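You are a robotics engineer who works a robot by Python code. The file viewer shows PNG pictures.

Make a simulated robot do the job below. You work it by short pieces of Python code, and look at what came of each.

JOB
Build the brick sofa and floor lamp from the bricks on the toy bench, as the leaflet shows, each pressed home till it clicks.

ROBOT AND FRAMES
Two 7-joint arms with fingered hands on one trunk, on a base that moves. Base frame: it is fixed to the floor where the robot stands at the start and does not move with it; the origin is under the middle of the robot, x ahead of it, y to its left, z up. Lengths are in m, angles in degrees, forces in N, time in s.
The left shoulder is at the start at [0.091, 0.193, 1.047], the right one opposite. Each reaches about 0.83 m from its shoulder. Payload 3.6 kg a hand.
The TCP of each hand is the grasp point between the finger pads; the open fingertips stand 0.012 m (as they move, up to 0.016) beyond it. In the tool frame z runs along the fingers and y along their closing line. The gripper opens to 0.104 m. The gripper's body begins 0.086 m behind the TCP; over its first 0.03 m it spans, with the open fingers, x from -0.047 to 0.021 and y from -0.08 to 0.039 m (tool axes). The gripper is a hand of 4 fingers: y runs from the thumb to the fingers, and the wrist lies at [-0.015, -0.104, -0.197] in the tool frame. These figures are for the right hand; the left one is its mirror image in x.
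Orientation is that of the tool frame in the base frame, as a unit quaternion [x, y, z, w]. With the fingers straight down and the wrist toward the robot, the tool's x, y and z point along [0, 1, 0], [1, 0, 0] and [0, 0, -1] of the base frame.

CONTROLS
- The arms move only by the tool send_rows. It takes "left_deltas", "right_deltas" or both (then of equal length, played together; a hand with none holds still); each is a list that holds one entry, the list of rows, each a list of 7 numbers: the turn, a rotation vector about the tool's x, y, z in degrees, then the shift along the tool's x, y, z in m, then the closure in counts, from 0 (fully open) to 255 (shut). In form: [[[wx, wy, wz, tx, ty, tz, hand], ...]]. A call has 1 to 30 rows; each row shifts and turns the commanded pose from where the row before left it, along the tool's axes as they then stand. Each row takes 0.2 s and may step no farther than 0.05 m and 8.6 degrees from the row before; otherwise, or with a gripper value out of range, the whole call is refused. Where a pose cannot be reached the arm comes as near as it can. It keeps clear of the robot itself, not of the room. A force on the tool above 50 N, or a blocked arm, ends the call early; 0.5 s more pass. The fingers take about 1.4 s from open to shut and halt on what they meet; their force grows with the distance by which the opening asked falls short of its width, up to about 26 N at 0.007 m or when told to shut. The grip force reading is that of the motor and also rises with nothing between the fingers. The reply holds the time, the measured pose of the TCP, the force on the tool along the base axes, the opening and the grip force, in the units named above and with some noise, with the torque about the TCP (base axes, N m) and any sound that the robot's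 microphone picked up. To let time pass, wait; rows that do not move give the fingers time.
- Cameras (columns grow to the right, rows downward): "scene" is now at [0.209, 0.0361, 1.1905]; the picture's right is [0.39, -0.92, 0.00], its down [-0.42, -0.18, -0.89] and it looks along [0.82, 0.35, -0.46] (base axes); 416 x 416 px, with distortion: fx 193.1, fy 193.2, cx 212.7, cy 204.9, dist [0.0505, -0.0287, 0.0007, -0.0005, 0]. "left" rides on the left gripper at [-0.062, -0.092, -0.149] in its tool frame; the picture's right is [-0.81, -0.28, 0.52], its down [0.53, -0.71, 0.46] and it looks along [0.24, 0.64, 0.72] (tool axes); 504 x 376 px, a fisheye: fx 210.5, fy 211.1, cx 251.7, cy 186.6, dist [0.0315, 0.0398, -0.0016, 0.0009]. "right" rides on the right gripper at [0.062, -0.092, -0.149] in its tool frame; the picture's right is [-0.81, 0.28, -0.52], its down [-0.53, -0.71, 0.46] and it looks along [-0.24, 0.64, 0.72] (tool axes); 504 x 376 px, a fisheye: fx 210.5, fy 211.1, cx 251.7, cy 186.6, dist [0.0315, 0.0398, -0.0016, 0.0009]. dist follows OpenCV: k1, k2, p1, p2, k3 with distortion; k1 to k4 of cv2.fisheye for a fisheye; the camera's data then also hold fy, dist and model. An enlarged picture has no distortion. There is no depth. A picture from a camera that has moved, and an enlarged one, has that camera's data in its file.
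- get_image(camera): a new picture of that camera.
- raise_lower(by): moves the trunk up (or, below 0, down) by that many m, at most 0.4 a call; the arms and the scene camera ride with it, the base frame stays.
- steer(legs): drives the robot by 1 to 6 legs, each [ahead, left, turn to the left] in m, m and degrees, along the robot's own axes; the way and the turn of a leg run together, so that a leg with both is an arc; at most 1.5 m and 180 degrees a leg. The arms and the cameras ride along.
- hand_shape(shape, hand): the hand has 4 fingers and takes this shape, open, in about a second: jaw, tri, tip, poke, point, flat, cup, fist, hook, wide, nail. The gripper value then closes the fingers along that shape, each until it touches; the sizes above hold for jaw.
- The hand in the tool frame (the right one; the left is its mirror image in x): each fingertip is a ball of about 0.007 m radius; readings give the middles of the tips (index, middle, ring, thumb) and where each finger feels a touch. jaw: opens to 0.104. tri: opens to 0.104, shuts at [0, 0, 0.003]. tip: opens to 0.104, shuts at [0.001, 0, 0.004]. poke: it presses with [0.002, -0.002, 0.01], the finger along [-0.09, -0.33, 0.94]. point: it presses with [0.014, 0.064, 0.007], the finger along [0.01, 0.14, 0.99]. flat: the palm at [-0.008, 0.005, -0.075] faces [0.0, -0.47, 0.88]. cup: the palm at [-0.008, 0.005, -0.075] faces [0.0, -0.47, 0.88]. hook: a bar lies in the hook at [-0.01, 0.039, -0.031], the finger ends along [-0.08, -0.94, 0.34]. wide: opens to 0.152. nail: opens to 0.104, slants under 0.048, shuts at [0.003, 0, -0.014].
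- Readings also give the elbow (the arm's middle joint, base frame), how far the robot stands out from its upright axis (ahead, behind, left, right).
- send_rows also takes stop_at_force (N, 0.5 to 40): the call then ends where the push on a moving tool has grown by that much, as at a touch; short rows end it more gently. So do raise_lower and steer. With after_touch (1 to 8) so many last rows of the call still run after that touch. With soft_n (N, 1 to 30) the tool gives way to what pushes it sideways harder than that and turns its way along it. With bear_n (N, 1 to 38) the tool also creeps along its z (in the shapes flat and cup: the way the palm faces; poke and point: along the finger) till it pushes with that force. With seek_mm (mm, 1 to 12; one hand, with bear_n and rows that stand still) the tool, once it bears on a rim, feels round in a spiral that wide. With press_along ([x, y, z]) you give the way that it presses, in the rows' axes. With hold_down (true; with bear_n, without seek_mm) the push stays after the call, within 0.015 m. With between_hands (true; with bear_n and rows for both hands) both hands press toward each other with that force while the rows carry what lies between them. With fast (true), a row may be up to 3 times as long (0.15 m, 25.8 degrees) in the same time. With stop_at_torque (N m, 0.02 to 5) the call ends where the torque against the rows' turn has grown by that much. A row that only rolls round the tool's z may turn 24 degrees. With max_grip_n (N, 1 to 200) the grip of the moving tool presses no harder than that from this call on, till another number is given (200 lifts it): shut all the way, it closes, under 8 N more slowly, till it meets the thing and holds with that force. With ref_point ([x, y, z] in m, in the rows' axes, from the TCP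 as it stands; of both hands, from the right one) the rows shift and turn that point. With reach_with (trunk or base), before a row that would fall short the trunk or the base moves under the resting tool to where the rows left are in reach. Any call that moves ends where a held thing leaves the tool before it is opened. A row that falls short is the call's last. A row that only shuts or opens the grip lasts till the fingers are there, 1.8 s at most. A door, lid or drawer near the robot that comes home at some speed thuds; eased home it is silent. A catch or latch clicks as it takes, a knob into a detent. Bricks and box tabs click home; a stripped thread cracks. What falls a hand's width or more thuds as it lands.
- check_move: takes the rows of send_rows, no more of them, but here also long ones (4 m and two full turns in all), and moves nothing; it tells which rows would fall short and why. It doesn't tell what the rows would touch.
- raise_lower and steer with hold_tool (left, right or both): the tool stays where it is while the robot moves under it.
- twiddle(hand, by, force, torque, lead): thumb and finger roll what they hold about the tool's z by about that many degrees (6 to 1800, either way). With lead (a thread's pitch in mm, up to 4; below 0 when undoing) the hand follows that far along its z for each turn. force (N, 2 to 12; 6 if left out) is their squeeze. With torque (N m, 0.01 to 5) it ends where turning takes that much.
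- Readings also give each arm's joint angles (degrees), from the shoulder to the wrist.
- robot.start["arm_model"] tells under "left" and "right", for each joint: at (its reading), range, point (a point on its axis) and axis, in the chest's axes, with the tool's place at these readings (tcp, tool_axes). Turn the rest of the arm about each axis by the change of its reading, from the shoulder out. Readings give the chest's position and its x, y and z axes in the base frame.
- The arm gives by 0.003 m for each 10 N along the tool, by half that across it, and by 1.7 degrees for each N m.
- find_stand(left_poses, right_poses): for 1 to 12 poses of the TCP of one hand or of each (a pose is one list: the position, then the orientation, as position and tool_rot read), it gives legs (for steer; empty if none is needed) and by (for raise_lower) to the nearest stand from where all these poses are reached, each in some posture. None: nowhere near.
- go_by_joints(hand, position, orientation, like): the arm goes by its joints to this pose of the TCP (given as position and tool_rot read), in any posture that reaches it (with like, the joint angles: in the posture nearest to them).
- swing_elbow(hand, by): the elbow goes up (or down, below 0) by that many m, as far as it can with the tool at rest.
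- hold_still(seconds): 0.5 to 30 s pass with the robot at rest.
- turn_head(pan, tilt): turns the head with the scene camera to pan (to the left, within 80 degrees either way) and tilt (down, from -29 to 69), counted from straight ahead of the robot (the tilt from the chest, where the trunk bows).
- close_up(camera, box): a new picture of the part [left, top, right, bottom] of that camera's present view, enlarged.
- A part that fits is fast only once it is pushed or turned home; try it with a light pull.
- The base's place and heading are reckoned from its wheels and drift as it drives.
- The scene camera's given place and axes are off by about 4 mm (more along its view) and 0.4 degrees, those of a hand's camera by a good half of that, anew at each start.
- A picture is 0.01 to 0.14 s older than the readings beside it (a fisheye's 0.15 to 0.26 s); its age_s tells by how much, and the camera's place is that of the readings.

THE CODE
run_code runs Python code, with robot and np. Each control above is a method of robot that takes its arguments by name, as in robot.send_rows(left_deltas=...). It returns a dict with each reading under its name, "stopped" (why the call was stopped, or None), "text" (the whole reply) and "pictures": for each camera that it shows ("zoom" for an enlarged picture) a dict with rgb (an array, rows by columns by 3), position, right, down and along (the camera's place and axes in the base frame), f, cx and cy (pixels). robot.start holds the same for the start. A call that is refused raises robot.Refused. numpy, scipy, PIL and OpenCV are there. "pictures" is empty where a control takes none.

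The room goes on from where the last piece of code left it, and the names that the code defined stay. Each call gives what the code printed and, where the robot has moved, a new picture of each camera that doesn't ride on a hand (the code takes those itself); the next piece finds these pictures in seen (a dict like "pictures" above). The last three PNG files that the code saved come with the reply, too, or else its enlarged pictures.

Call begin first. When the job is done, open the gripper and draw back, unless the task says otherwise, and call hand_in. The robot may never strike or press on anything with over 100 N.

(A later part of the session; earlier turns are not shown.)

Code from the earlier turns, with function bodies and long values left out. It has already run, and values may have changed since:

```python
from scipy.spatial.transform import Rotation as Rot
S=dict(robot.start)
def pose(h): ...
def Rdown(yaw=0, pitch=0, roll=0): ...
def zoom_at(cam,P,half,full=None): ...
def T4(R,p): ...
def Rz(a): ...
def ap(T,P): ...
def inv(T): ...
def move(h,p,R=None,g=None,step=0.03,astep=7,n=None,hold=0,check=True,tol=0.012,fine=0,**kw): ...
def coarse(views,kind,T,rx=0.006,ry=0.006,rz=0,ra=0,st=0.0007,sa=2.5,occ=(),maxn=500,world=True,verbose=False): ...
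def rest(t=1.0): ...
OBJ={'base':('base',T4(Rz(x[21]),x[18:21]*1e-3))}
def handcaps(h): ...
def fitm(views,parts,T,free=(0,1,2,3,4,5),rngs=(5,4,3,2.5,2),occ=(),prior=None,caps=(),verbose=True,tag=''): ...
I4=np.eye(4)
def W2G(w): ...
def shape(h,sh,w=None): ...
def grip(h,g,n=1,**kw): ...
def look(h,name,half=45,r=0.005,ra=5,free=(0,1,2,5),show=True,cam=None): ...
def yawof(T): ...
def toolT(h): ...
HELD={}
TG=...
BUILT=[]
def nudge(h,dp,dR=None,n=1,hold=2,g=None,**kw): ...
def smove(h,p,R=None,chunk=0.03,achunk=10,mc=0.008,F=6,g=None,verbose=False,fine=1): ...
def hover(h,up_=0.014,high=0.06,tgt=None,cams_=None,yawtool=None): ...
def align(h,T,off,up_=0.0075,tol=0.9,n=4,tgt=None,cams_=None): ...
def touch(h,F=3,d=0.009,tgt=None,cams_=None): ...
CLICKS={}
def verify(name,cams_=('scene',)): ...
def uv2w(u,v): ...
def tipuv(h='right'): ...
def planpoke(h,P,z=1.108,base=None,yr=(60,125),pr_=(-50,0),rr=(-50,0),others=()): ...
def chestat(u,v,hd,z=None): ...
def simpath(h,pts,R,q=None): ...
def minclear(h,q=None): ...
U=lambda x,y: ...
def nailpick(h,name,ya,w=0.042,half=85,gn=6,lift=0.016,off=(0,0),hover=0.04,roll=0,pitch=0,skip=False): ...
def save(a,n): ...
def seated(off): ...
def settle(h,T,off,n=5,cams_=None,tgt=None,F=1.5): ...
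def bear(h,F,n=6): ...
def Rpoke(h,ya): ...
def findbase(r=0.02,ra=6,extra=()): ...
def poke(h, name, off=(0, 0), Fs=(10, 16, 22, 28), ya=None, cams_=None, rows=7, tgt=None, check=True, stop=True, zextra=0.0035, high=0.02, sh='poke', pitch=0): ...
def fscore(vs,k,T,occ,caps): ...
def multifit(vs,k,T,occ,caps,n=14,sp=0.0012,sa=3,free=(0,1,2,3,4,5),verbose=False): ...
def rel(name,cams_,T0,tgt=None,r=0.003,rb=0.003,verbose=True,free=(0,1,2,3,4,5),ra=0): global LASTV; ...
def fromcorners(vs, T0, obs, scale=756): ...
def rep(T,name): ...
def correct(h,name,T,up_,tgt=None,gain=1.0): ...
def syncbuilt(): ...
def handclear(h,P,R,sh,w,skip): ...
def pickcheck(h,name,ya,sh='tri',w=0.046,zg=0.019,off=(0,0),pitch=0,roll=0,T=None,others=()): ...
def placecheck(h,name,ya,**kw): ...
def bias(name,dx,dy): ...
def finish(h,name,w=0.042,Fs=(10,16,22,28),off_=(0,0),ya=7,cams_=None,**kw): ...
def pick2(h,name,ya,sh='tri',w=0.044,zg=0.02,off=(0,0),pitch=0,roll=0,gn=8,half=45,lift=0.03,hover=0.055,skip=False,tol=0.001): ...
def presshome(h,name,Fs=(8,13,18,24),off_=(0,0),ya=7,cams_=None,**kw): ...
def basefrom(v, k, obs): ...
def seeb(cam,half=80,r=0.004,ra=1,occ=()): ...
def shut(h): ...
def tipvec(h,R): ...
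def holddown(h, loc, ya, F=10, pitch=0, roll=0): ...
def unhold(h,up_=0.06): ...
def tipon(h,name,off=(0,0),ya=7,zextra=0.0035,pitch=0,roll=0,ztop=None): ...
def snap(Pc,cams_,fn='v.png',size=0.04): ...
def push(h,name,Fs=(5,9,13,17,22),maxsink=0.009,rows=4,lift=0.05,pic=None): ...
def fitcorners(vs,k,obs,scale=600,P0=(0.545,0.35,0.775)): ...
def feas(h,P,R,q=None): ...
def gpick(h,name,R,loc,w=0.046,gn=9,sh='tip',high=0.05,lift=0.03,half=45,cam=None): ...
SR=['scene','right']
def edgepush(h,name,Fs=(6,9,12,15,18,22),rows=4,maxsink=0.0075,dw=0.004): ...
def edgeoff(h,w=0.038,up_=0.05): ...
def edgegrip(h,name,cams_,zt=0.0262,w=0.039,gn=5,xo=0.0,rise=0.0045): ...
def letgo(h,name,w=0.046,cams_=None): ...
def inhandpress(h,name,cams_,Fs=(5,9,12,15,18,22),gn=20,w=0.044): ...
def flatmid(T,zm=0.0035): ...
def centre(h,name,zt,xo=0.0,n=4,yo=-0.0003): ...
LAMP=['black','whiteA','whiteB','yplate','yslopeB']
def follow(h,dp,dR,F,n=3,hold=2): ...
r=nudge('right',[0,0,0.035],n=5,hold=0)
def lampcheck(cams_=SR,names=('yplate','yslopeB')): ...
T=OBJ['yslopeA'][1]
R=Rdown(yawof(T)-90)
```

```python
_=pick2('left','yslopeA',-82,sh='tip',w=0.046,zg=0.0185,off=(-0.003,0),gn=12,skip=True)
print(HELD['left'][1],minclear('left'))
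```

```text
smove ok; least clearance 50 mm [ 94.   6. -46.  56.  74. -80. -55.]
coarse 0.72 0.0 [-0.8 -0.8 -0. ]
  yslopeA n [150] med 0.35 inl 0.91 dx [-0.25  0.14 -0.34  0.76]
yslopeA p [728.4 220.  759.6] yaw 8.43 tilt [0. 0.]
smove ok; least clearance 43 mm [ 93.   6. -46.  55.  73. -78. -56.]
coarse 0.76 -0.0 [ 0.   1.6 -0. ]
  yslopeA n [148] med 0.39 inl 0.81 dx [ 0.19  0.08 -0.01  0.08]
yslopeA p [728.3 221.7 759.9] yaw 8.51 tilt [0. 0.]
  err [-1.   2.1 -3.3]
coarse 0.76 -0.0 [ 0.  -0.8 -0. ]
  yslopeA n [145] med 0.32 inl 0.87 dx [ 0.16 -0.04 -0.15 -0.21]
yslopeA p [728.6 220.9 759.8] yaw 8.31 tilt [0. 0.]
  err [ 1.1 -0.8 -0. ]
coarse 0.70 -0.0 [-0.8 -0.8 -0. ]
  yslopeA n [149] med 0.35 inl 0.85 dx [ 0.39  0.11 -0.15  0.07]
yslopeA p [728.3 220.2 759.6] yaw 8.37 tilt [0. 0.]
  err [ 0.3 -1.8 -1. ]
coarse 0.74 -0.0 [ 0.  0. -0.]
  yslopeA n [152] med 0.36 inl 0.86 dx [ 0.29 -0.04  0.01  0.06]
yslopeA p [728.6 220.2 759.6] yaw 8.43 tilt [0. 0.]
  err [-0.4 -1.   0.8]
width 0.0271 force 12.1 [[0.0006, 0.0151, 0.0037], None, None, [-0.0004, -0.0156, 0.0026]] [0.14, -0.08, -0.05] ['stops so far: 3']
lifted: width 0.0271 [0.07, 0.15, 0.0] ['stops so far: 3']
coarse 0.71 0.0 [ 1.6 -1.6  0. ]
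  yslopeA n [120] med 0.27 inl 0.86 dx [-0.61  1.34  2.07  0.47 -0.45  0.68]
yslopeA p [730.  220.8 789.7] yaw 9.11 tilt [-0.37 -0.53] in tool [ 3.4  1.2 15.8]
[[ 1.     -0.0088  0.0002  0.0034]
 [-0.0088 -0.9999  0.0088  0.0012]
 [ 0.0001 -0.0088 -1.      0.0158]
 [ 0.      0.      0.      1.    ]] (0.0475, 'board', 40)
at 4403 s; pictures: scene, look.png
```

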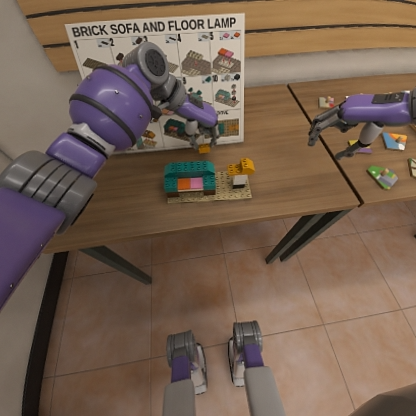

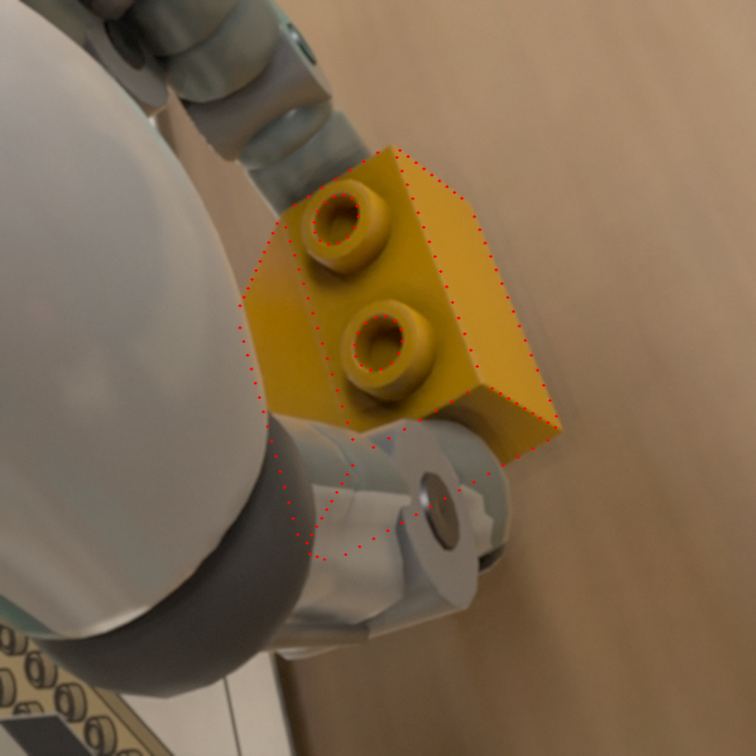

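```python
p,R=pose('left');smove('left',[p[0]-0.004,p[1],0.91],R,fine=0,chunk=0.05)
# lamp top is turned 0.9 deg against the base: take that into the target
TGA=T4(np.eye(3),[0.080,0,0])@T4(Rz(0.9),[0,0,0])@T4(np.eye(3),[-0.080,0,0])@TG['yslopeA']
def tA(dx): return T4(np.eye(3),[dx*1e-3,0,0])@TGA
T,off=hover('left',up_=0.030,high=0.06,tgt=tA(-2.5),cams_=['scene','left','right'])
print(S['left_grip_width'],S.get('left_touch'),S['left_joint angles'])
```

```text
smove ok; least clearance 67 mm [101.   8. -44.  62.  76. -88. -46.]
smove ok; least clearance 112 mm [ 112.    8.  -79.  107.   44. -102.   86.]
smove ok; least clearance 165 mm [112.   8. -85. 107.  43. -98.  90.]
  scene n [278, 1721] med 0.25 inl 0.91 dx [-0.22 -0.01 -0.17 -0.07  0.05  0.06]
  left n [173, 1431] med 0.41 inl 0.89 dx [ 0.41 -0.44  0.72 -0.23  0.03 -0.  ]
  right n [315, 1647] med 0.31 inl 0.90 dx [ 0.53 -0.29  0.16 -0.18 -0.15  0.02]
  yslopeA n [61, 117, 111] med 0.39 inl 0.88 dx [ 0.08 -0.05  0.18 -0.13 -0.5  -1.01]
yslopeA off(col,row,up) mm [-0.24 -1.95 29.2 ] yaw -1.14 tilt [ 0.53 -0.45] | base p [613.2 209.  760.2] yaw -87.42 tilt [ 0.03 -0.26]
0.0263 [[-0.0002, 0.0151, 0.0039], None, None, [0.0003, -0.016, 0.0033]] [112.0, 8.1, -85.3, 106.7, 42.9, -97.7, 89.6]
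at 4424 s; pictures: scene, rel.png
```

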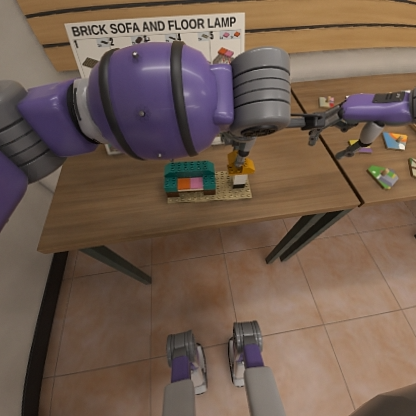

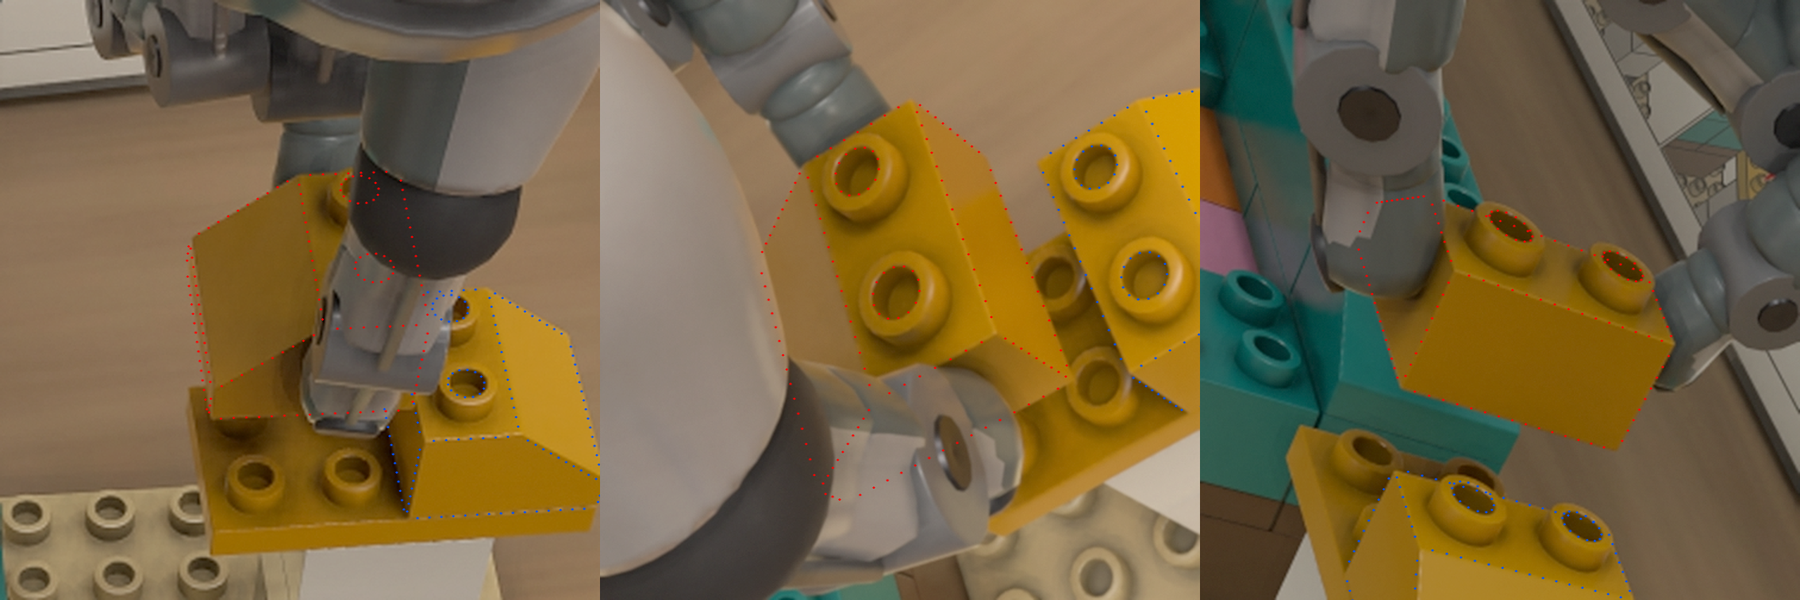

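```python
C3=['scene','left','right']
T,off=align('left',T,off,up_=0.027,tgt=tA(-2.0),cams_=C3,n=3)
r=nudge('left',[0,0,-0.0185],n=12,hold=0,stop_at_force=1.5);rest(0.8);print(r['stopped'],S['left_mean force'])
T,off=rel('yslopeA',C3,toolT('left')@HELD['left'][1],tA(0),r=0.003,rb=0.003,verbose=False)
HELD['left']=('yslopeA',inv(toolT('left'))@T)
```

```text
asked [ 2.16 -0.34 -2.18] got [ 1.2  0.3 -1.2] rot asked [-0.55  0.42  1.14] got [-0.5   0.15  0.97]
yslopeA off(col,row,up) mm [-0.24 -0.09 27.16] yaw -0.06 tilt [-0.04 -0.44] | base p [613.1 209.  760.3] yaw -87.41 tilt [ 0.03 -0.27]
None [-0.12, 0.34, 0.16]
yslopeA off(col,row,up) mm [-1.88 -0.91  9.01] yaw 0.18 tilt [-0.14 -0.48] | base p [613.1 208.9 760.1] yaw -87.51 tilt [ 0.13 -0.07]
at 4429 s; pictures: scene, rel.png
```

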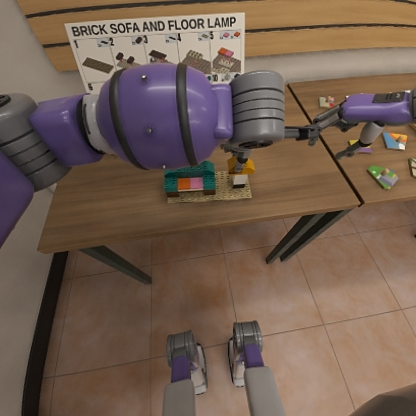

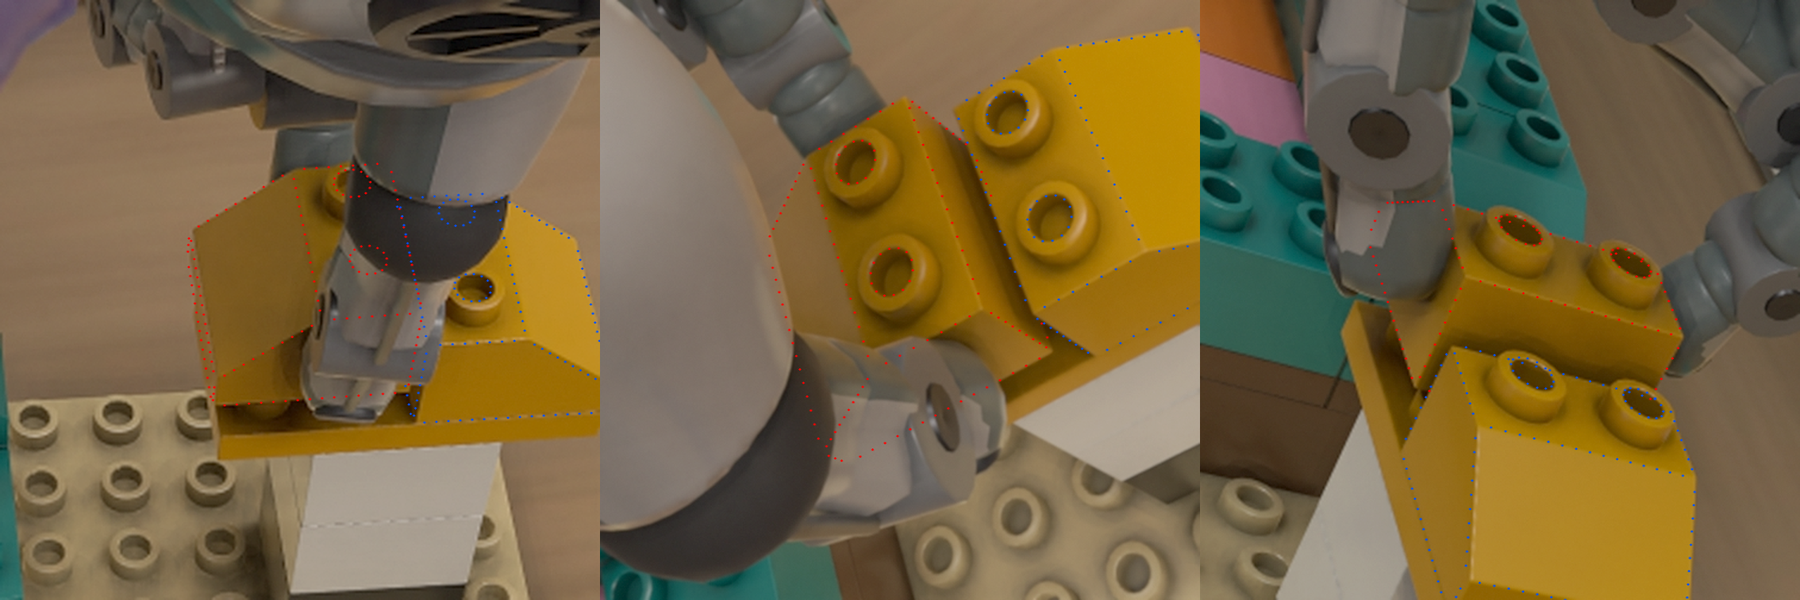

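```python
for i in range(3):
    e=np.array([-0.3-off[0],-off[1],7.2-off[2]])*1e-3
    if np.hypot(*e[:2])<0.0006: break
    nudge('left',OBJ['base'][1][:3,:3]@(e*0.7),n=2);rest(0.8)
    T,off=rel('yslopeA',C3,toolT('left')@HELD['left'][1],tA(0),r=0.003,rb=0.003,verbose=False);HELD['left']=('yslopeA',inv(toolT('left'))@T)
T,off=touch('left',F=2,tgt=tA(0),cams_=C3)
T,off=settle('left',T,off,cams_=C3,tgt=tA(0),F=1.2,n=4)
print(seated(off),S['left_grip_width'],S.get('left_touch'),(HELD['left'][1][:3,3]*1e3).round(1))
```

```text
yslopeA off(col,row,up) mm [0.07 0.24 7.64] yaw -0.22 tilt [-0.56 -0.64] | base p [613.1 208.9 760.1] yaw -87.51 tilt [ 0.11 -0.08]
touch True [0.14, -0.25, 1.05] None
yslopeA off(col,row,up) mm [-0.97  0.28  4.09] yaw -0.13 tilt [-0.08 -0.33] | base p [613.1 208.9 760.1] yaw -87.50 tilt [ 0.1  -0.11]
  slide [-0.19 -0.78 -0.  ] turn 0.1 [0.13, -0.06, 1.14] None
yslopeA off(col,row,up) mm [-0.03  0.15  3.37] yaw -0.12 tilt [ 0.07 -0.38] | base p [613.1 208.9 760.1] yaw -87.48 tilt [ 0.11 -0.1 ]
True 0.0265 [[0.0001, 0.0151, 0.0041], None, None, [0.0004, -0.0156, 0.0032]] [ 4.8 -1.4 17.3]
at 4435 s; pictures: scene, rel.png
```

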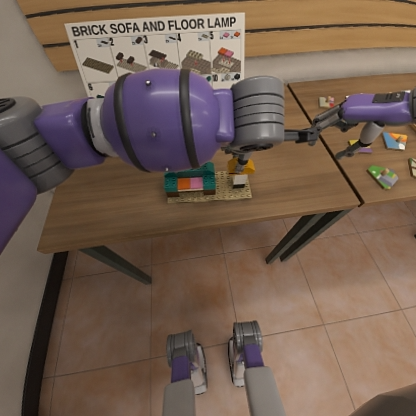

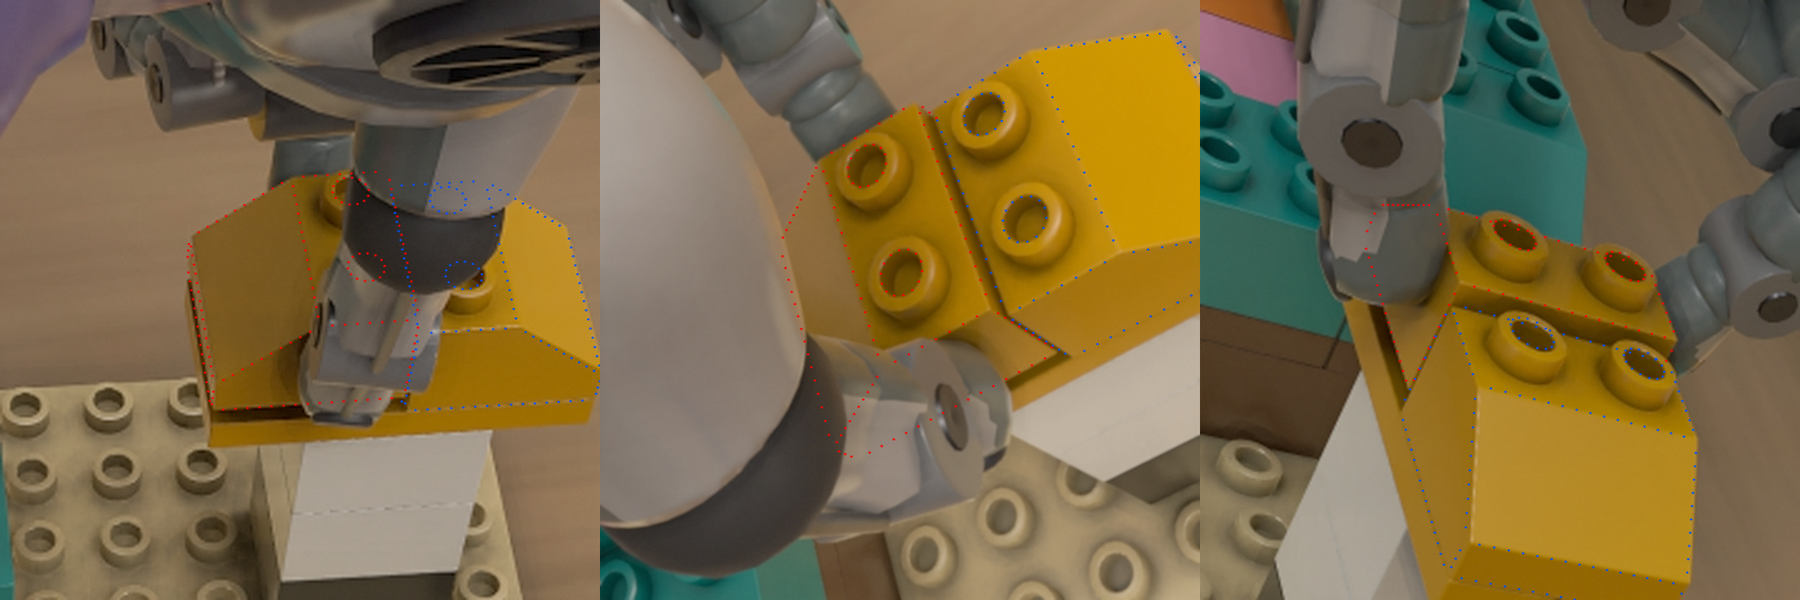

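```python
ok=edgepush('left','yslopeA',Fs=(4,7,9.5),rows=4,maxsink=0.006,dw=0.002);rest(0.8)
T,off=rel('yslopeA',C3,OBJ['yslopeA'][1],tA(0),verbose=False,r=0.004,rb=0.004);print(ok,S['left_mean force'],(ap(inv(toolT('left')),T[:3,3])*1e3).round(1))
```

```text
bear 4 dz -0.2 [0.15, -0.02, 3.11] None None 0.0265
      [[0.0006, 0.0151, 0.0048], None, None, [-0.0004, -0.0165, 0.0034]] 11.7
bear 7 dz -1.7 [-0.32, 0.14, 5.84] None None 0.0271
      [[0.0, 0.0147, 0.0042], None, None, [0.0011, -0.0162, 0.0026]] 11.9
bear 9.5 dz -0.5 [-0.68, 0.7, 8.66] None None 0.0272
      [[-0.0006, 0.015, 0.0039], None, None, [0.0011, -0.0159, 0.002]] 12.2
yslopeA off(col,row,up) mm [0.04 0.27 2.73] yaw -0.24 tilt [ 1.27 -0.39] | base p [613.2 208.8 760.1] yaw -87.49 tilt [ 0.1  -0.09]
False [-0.77, 0.81, 8.95] [ 4.5 -1.3 15.6]
at 4439 s; pictures: scene, rel.png
```

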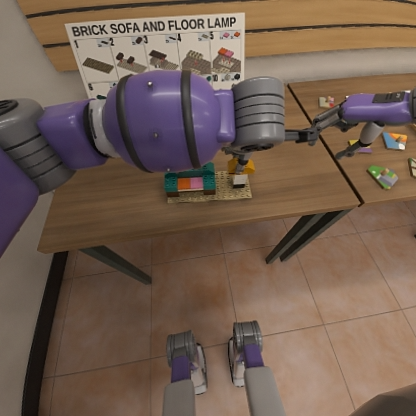

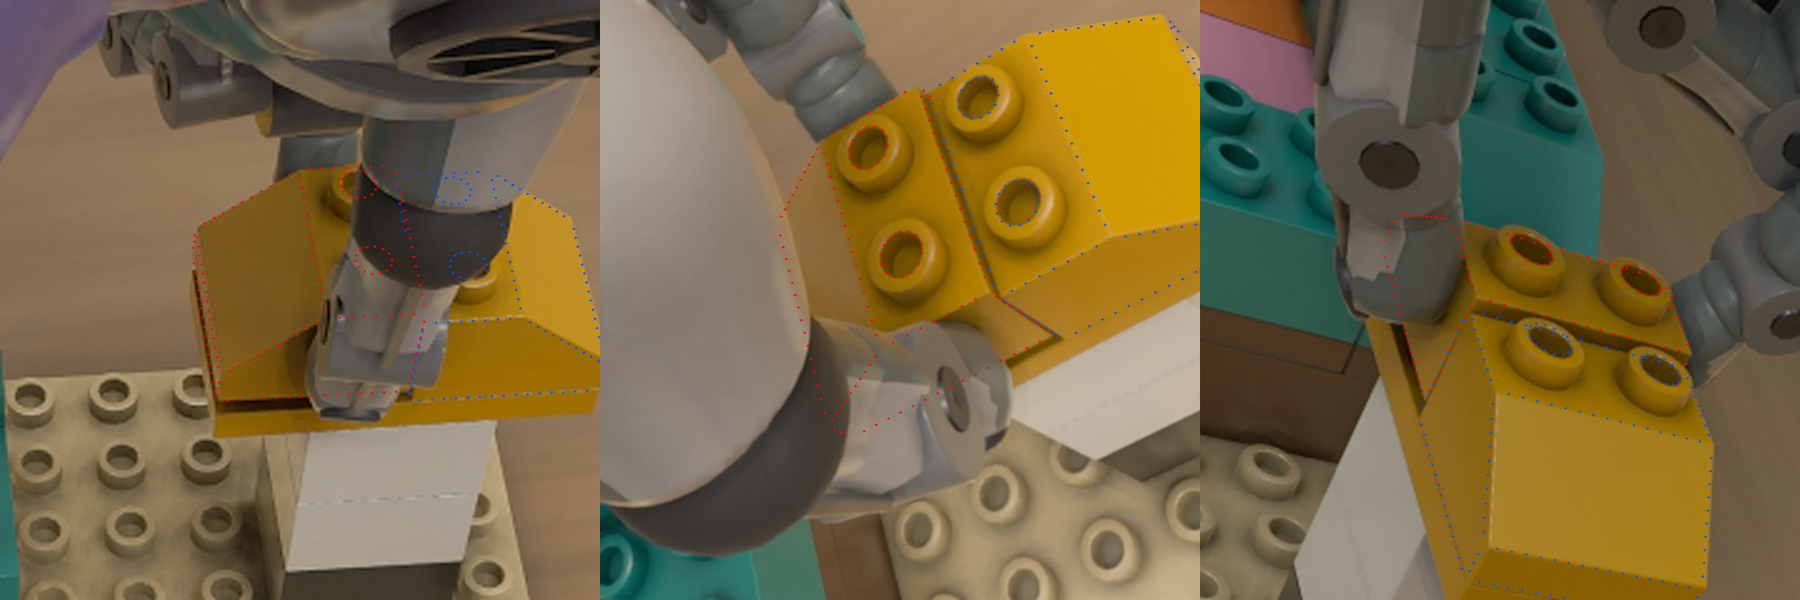

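```python
bear('left',4,5);bear('left',1.5,4);HELD.pop('left',None)
r=grip('left',W2G(0.05));rest(0.5);print(r.get('heard'),S.get('left_touch'))
r=nudge('left',[0,0,0.03],n=8,hold=0,stop_at_force=2);print(r['stopped'],r.get('heard'))
shape('left','tri',0.046);rest(0.5)
T,off=rel('yslopeA',C3,OBJ['yslopeA'][1],tA(0),verbose=False,r=0.003,rb=0.003)
R=Rdown(yawof(OBJ['base'][1])+90+0.7);Pg=T[:3,3]-R@np.array([0.003,0,0.0135])
print(handclear('left',Pg,R,'tri',0.046,[]))
smove('left',Pg+[0,0,0.016],R,F=2);rest(0.8)
r=move('left',Pg+[0,0,0.001],R,step=0.003,stop_at_force=2);rest(0.8);print(r['stopped'],pose('left')[0]-Pg)
T,off=rel('yslopeA',C3,T,tA(0),verbose=False,r=0.003,rb=0.003)
print('in tool (fused)',(ap(inv(toolT('left')),T[:3,3])*1e3).round(1),S['left_fingertips'])
v=zoom_at('left',ap(T,[0,0,0.01]),45);Tn=coarse([v],'slope',T,0.004,0.004,0,0,st=0.0007);Tn=fitm([v],[('slope',I4)],Tn,free=(0,1,2),caps=handcaps('left'),prior=[0,0,2,0,0,0],verbose=False)
print('in tool (own cam)',(ap(inv(toolT('left')),Tn[:3,3])*1e3).round(1))
```

```text
bear 4 dz 0.4 [-0.6, 0.3, 5.45] None None 0.0269
bear 1.5 dz 0.4 [-0.42, 0.23, 2.21] None None 0.0265
None None
None None
yslopeA off(col,row,up) mm [-0.3  -0.1   2.92] yaw 0.24 tilt [2.33 0.15] | base p [613.5 208.9 759.7] yaw -87.52 tilt [ 0.17 -0.04]
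[(6.6, 'yslopeA', 25), (7.5, 'yslopeB', 25), (8.9, 'yplate', 32)]
smove ok; least clearance 151 mm [109.   8. -85. 106.  41. -97.  89.]
None [ 0.0007 -0.0001  0.002 ]
yslopeA off(col,row,up) mm [-0.37 -0.07  2.89] yaw 0.30 tilt [2.56 0.23] | base p [613.2 208.9 760.1] yaw -87.49 tilt [ 0.11 -0.07]
in tool (fused) [ 3.2 -1.  15.2] [[-0.008, 0.0305, 0.0031], [0.0096, 0.0305, 0.0046], [0.0246, -0.0065, -0.0555], [-0.0003, -0.0315, 0.003]]
in tool (own cam) [ 4.3  0.5 13.7]
at 4453 s; pictures: scene, rel.png
```

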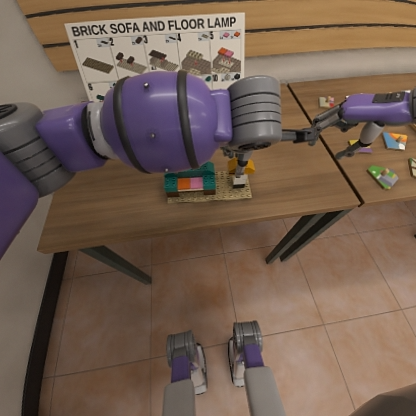

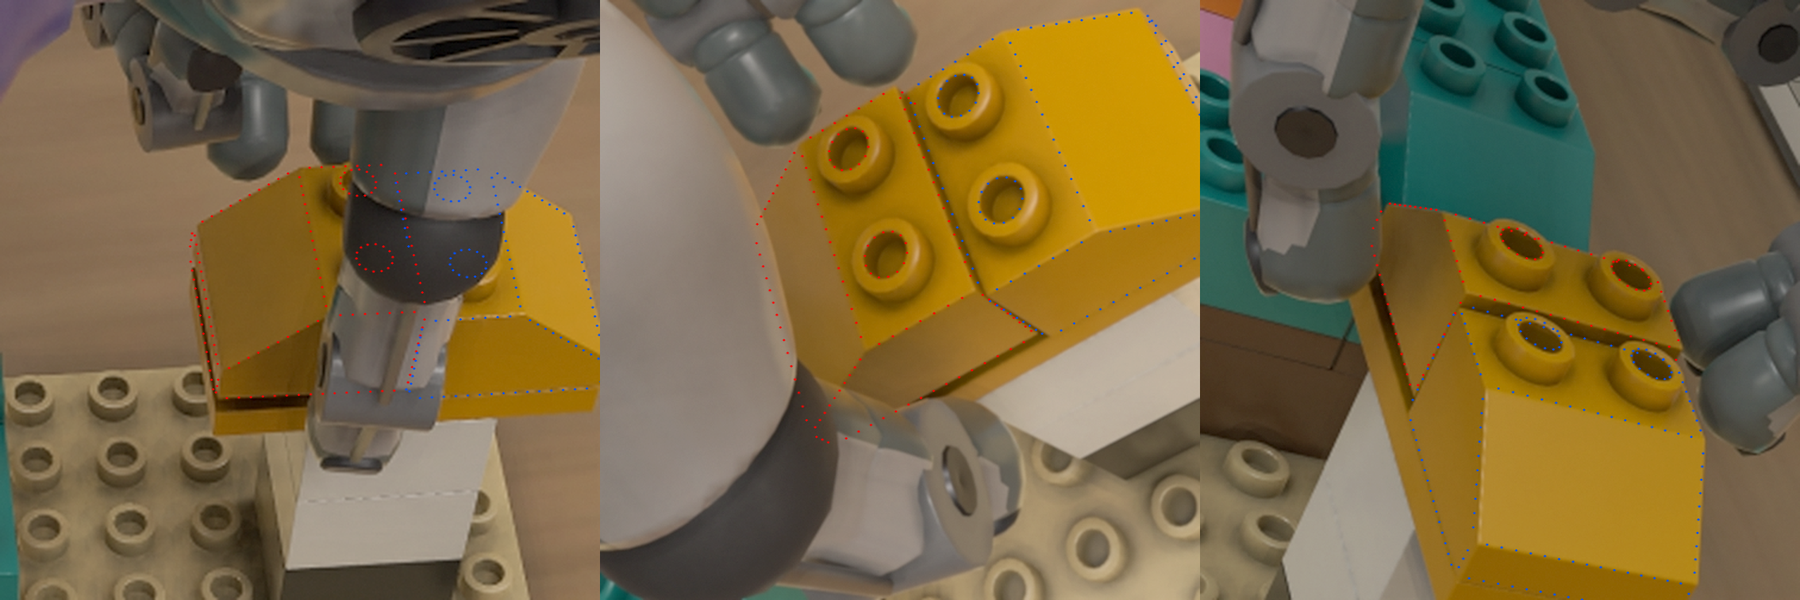

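```python
nudge('left',[0,0.0009,-0.0018],hold=1,stop_at_force=2);rest(0.8)
T,off=rel('yslopeA',C3,T,tA(0),verbose=False,r=0.003,rb=0.003)
print('in tool (fused)',(ap(inv(toolT('left')),T[:3,3])*1e3).round(1))
for gn in (6,13,20):
    r=grip('left',255,max_grip_n=gn,**({} if gn==6 else {'n':2}));rest(0.6);print(r.get('heard'),S['left_grip_width'],S['left_grasp_force'],S.get('left_touch'),S['left_mean force'])
    if r.get('heard') or any(S['left_touch'][i] is None for i in (0,1,3)): break
findbase(0.005,3)
T,off=rel('yslopeA',C3,OBJ['base'][1]@T4(np.eye(3),[0,0,0.003])@tA(0),tA(0),verbose=False,r=0.003,rb=0.003)
print('in tool (fused)',(ap(inv(toolT('left')),T[:3,3])*1e3).round(1))
```

```text
yslopeA off(col,row,up) mm [-0.34 -0.12  2.91] yaw 0.34 tilt [2.49 0.24] | base p [613.6 208.8 759.6] yaw -87.54 tilt [ 0.14 -0.03]
in tool (fused) [ 2.9 -2.  12.4]
None 0.0271 6.4 [[-0.0082, 0.0131, 0.0032], [0.009, 0.0136, 0.0039], None, [-0.0002, -0.0179, 0.0029]] [-0.02, -0.21, -0.05]
None 0.026 13.0 [[-0.0087, 0.0133, 0.004], [0.0079, 0.0128, 0.0039], None, [-0.0004, -0.0185, 0.0028]] [0.05, -0.17, -0.08]
None 0.0234 20.0 [[-0.0086, 0.0141, 0.0038], [0.0075, 0.0145, 0.0039], None, [-0.0008, -0.019, 0.0032]] [-0.21, 0.03, 0.07]
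  base moved [-0.2 -0.3  0.3] turned 0.0
yslopeA off(col,row,up) mm [-0.27  0.03  2.95] yaw 0.21 tilt [ 2.43 -0.05] | base p [613.5 208.6 759.8] yaw -87.50 tilt [ 0.1  -0.06]
in tool (fused) [ 2.7 -2.  12.3]
at 4459 s; pictures: scene, base.png, rel.png
```

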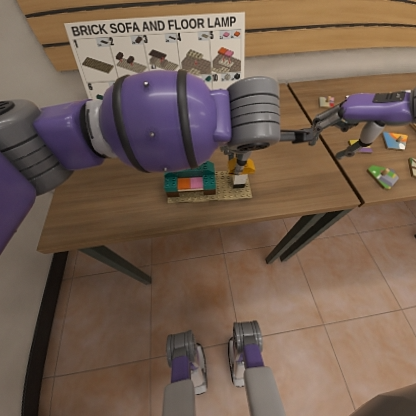

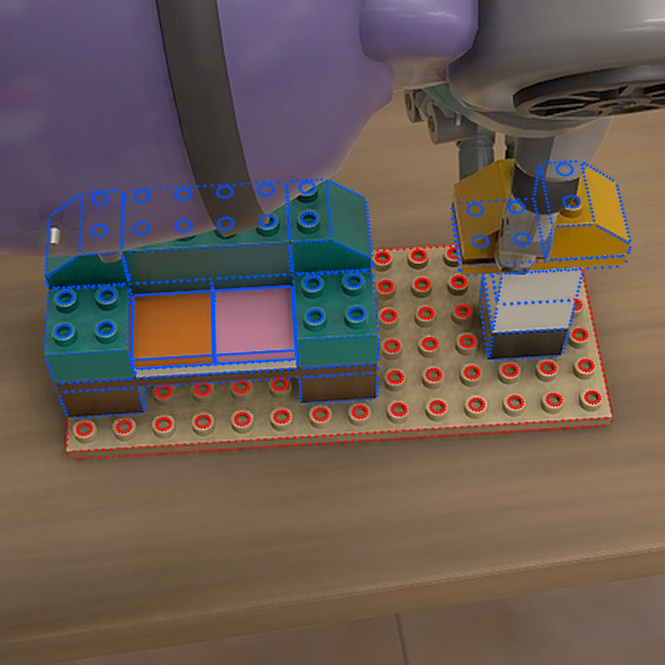

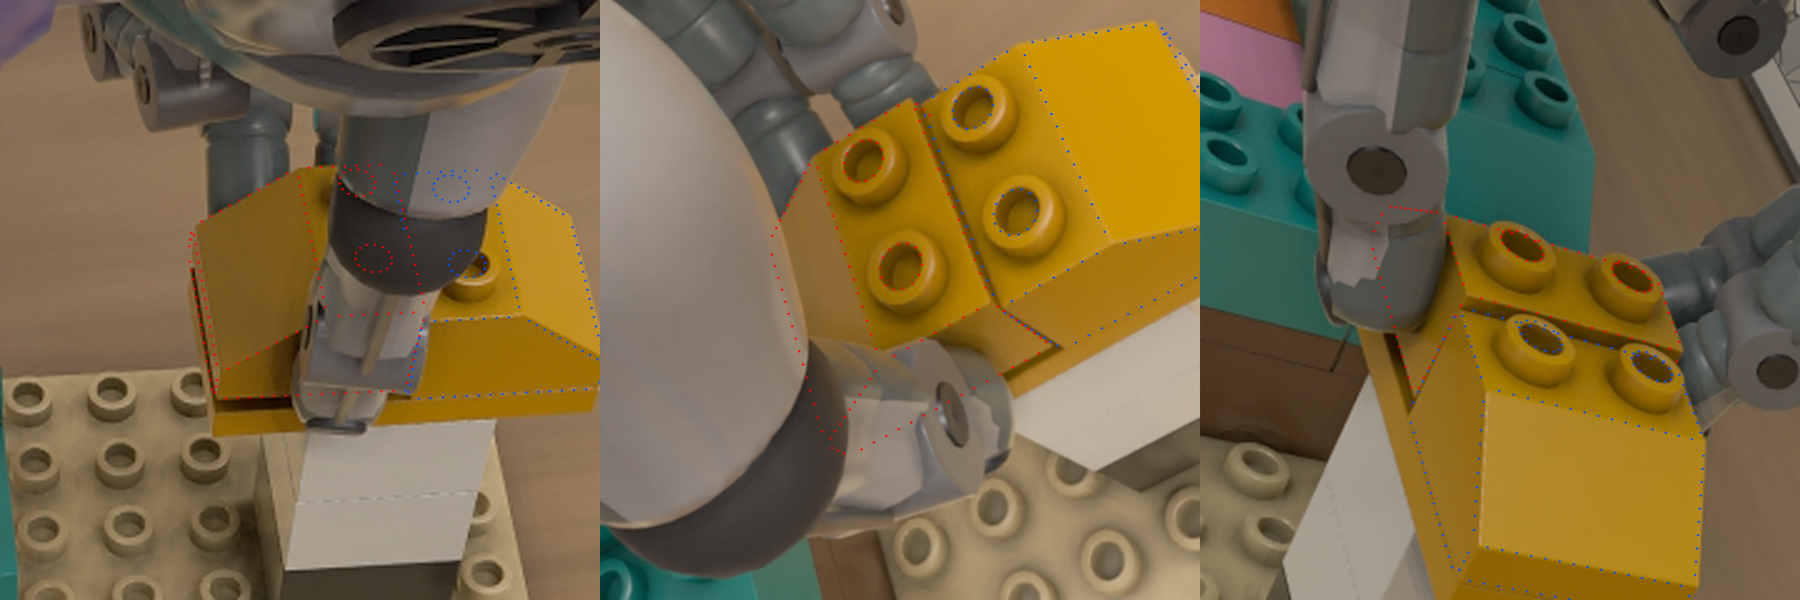

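```python
z0=pose('left')[0][2];ok=False
for F in (4,7,9.5,11.5,13.5,15.5):
    r=bear('left',F,4);f=S['left_mean force'];print('     ',S.get('left_touch'))
    if r.get('heard'): CLICKS.setdefault('yslopeA',[]).append((r['heard'],F));ok=True;break
    if r['stopped'] or z0-pose('left')[0][2]>0.007 or f[1]<-1.2 or np.hypot(f[0],f[1])>2.2: print('check');break
rest(0.8)
T,off=rel('yslopeA',C3,OBJ['base'][1]@T4(np.eye(3),[0,0,0.0 if ok else 0.002])@tA(0),tA(0),verbose=False,r=0.003,rb=0.003)
print(ok,'in tool (fused)',(ap(inv(toolT('left')),T[:3,3])*1e3).round(1),S['left_mean force'])
```

```text
bear 4 dz -0.4 [-0.57, 0.19, 3.67] None None 0.0234
      [[-0.0076, 0.0147, 0.004], [0.0095, 0.0139, 0.0038], None, [-0.0005, -0.018, 0.0025]]
bear 7 dz -0.2 [-0.88, 0.77, 6.51] None None 0.0235
      [[-0.0073, 0.0142, 0.0042], [0.0087, 0.0147, 0.0045], None, [0.0006, -0.0179, 0.0033]]
bear 9.5 dz 0.0 [-1.25, 1.19, 8.52] None None 0.0235
      [[-0.0087, 0.0132, 0.0043], [0.0093, 0.0139, 0.0037], None, [-0.0002, -0.0182, 0.0028]]
bear 11.5 dz -0.4 [-1.07, 1.36, 11.01] None None 0.024
      [[-0.0074, 0.0133, 0.0038], [0.0095, 0.0133, 0.004], None, [0.0002, -0.0182, 0.0025]]
bear 13.5 dz -2.3 [-0.28, 1.21, 11.04] None None 0.0237
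      [[-0.0081, 0.0137, 0.0037], [0.0081, 0.0129, 0.0048], None, [-0.0003, -0.0177, 0.0027]]
bear 15.5 dz -0.4 [0.27, 1.46, 13.93] None None 0.0237
      [[-0.008, 0.014, 0.004], [0.0079, 0.0139, 0.0039], None, [0.0002, -0.0188, 0.003]]
yslopeA off(col,row,up) mm [-0.04  0.19  0.18] yaw -0.12 tilt [ 1.1  -0.31] | base p [613.3 208.5 760. ] yaw -87.44 tilt [ 0.07 -0.07]
False in tool (fused) [ 1.5 -3.2 11.2] [0.43, 1.79, 14.87]
at 4466 s; pictures: scene, rel.png
```

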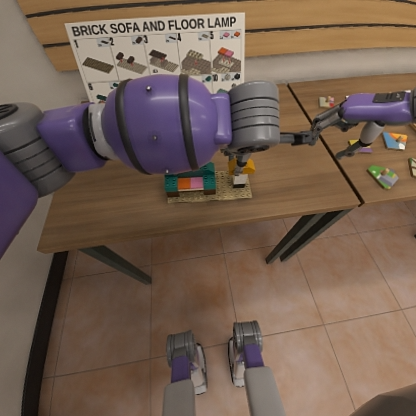

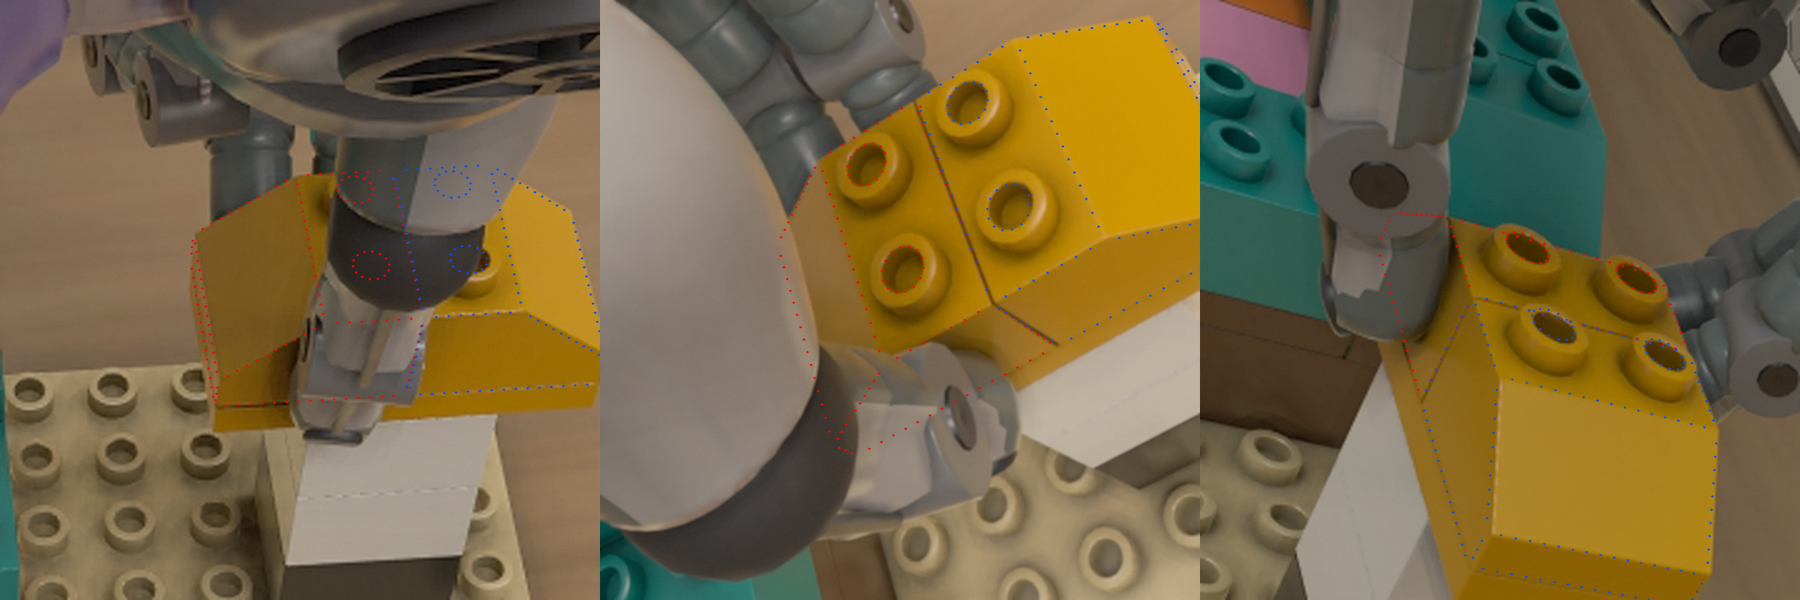

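```python
Rb=OBJ['base'][1][:3,:3]
r=follow('left',Rb@np.array([-0.0004,0,0]),Rot.from_rotvec(Rb[:,1]*np.radians(-1.0)).as_matrix(),15.5,n=2,hold=3)
T,off=rel('yslopeA',C3,OBJ['base'][1]@tA(0),tA(0),verbose=False,r=0.002,rb=0.003)
print('in tool (fused)',(ap(inv(toolT('left')),T[:3,3])*1e3).round(1),S['left_mean force'])
```

```text
follow asked [-0.02  0.4   0.  ] got [-0.6 -0.4  0.8] [0.12, 0.86, 15.39] None [[-0.0078, 0.0128, 0.0043], [0.0087, 0.0131, 0.0038], None, [-0.0007, -0.0173, 0.0028]]
yslopeA off(col,row,up) mm [-0.04  0.13 -0.01] yaw -0.09 tilt [ 0.34 -0.3 ] | base p [613.3 208.5 760. ] yaw -87.43 tilt [ 0.08 -0.08]
in tool (fused) [ 2.1 -2.7 12.1] [0.12, 0.86, 15.39]
at 4468 s; pictures: scene, rel.png
```

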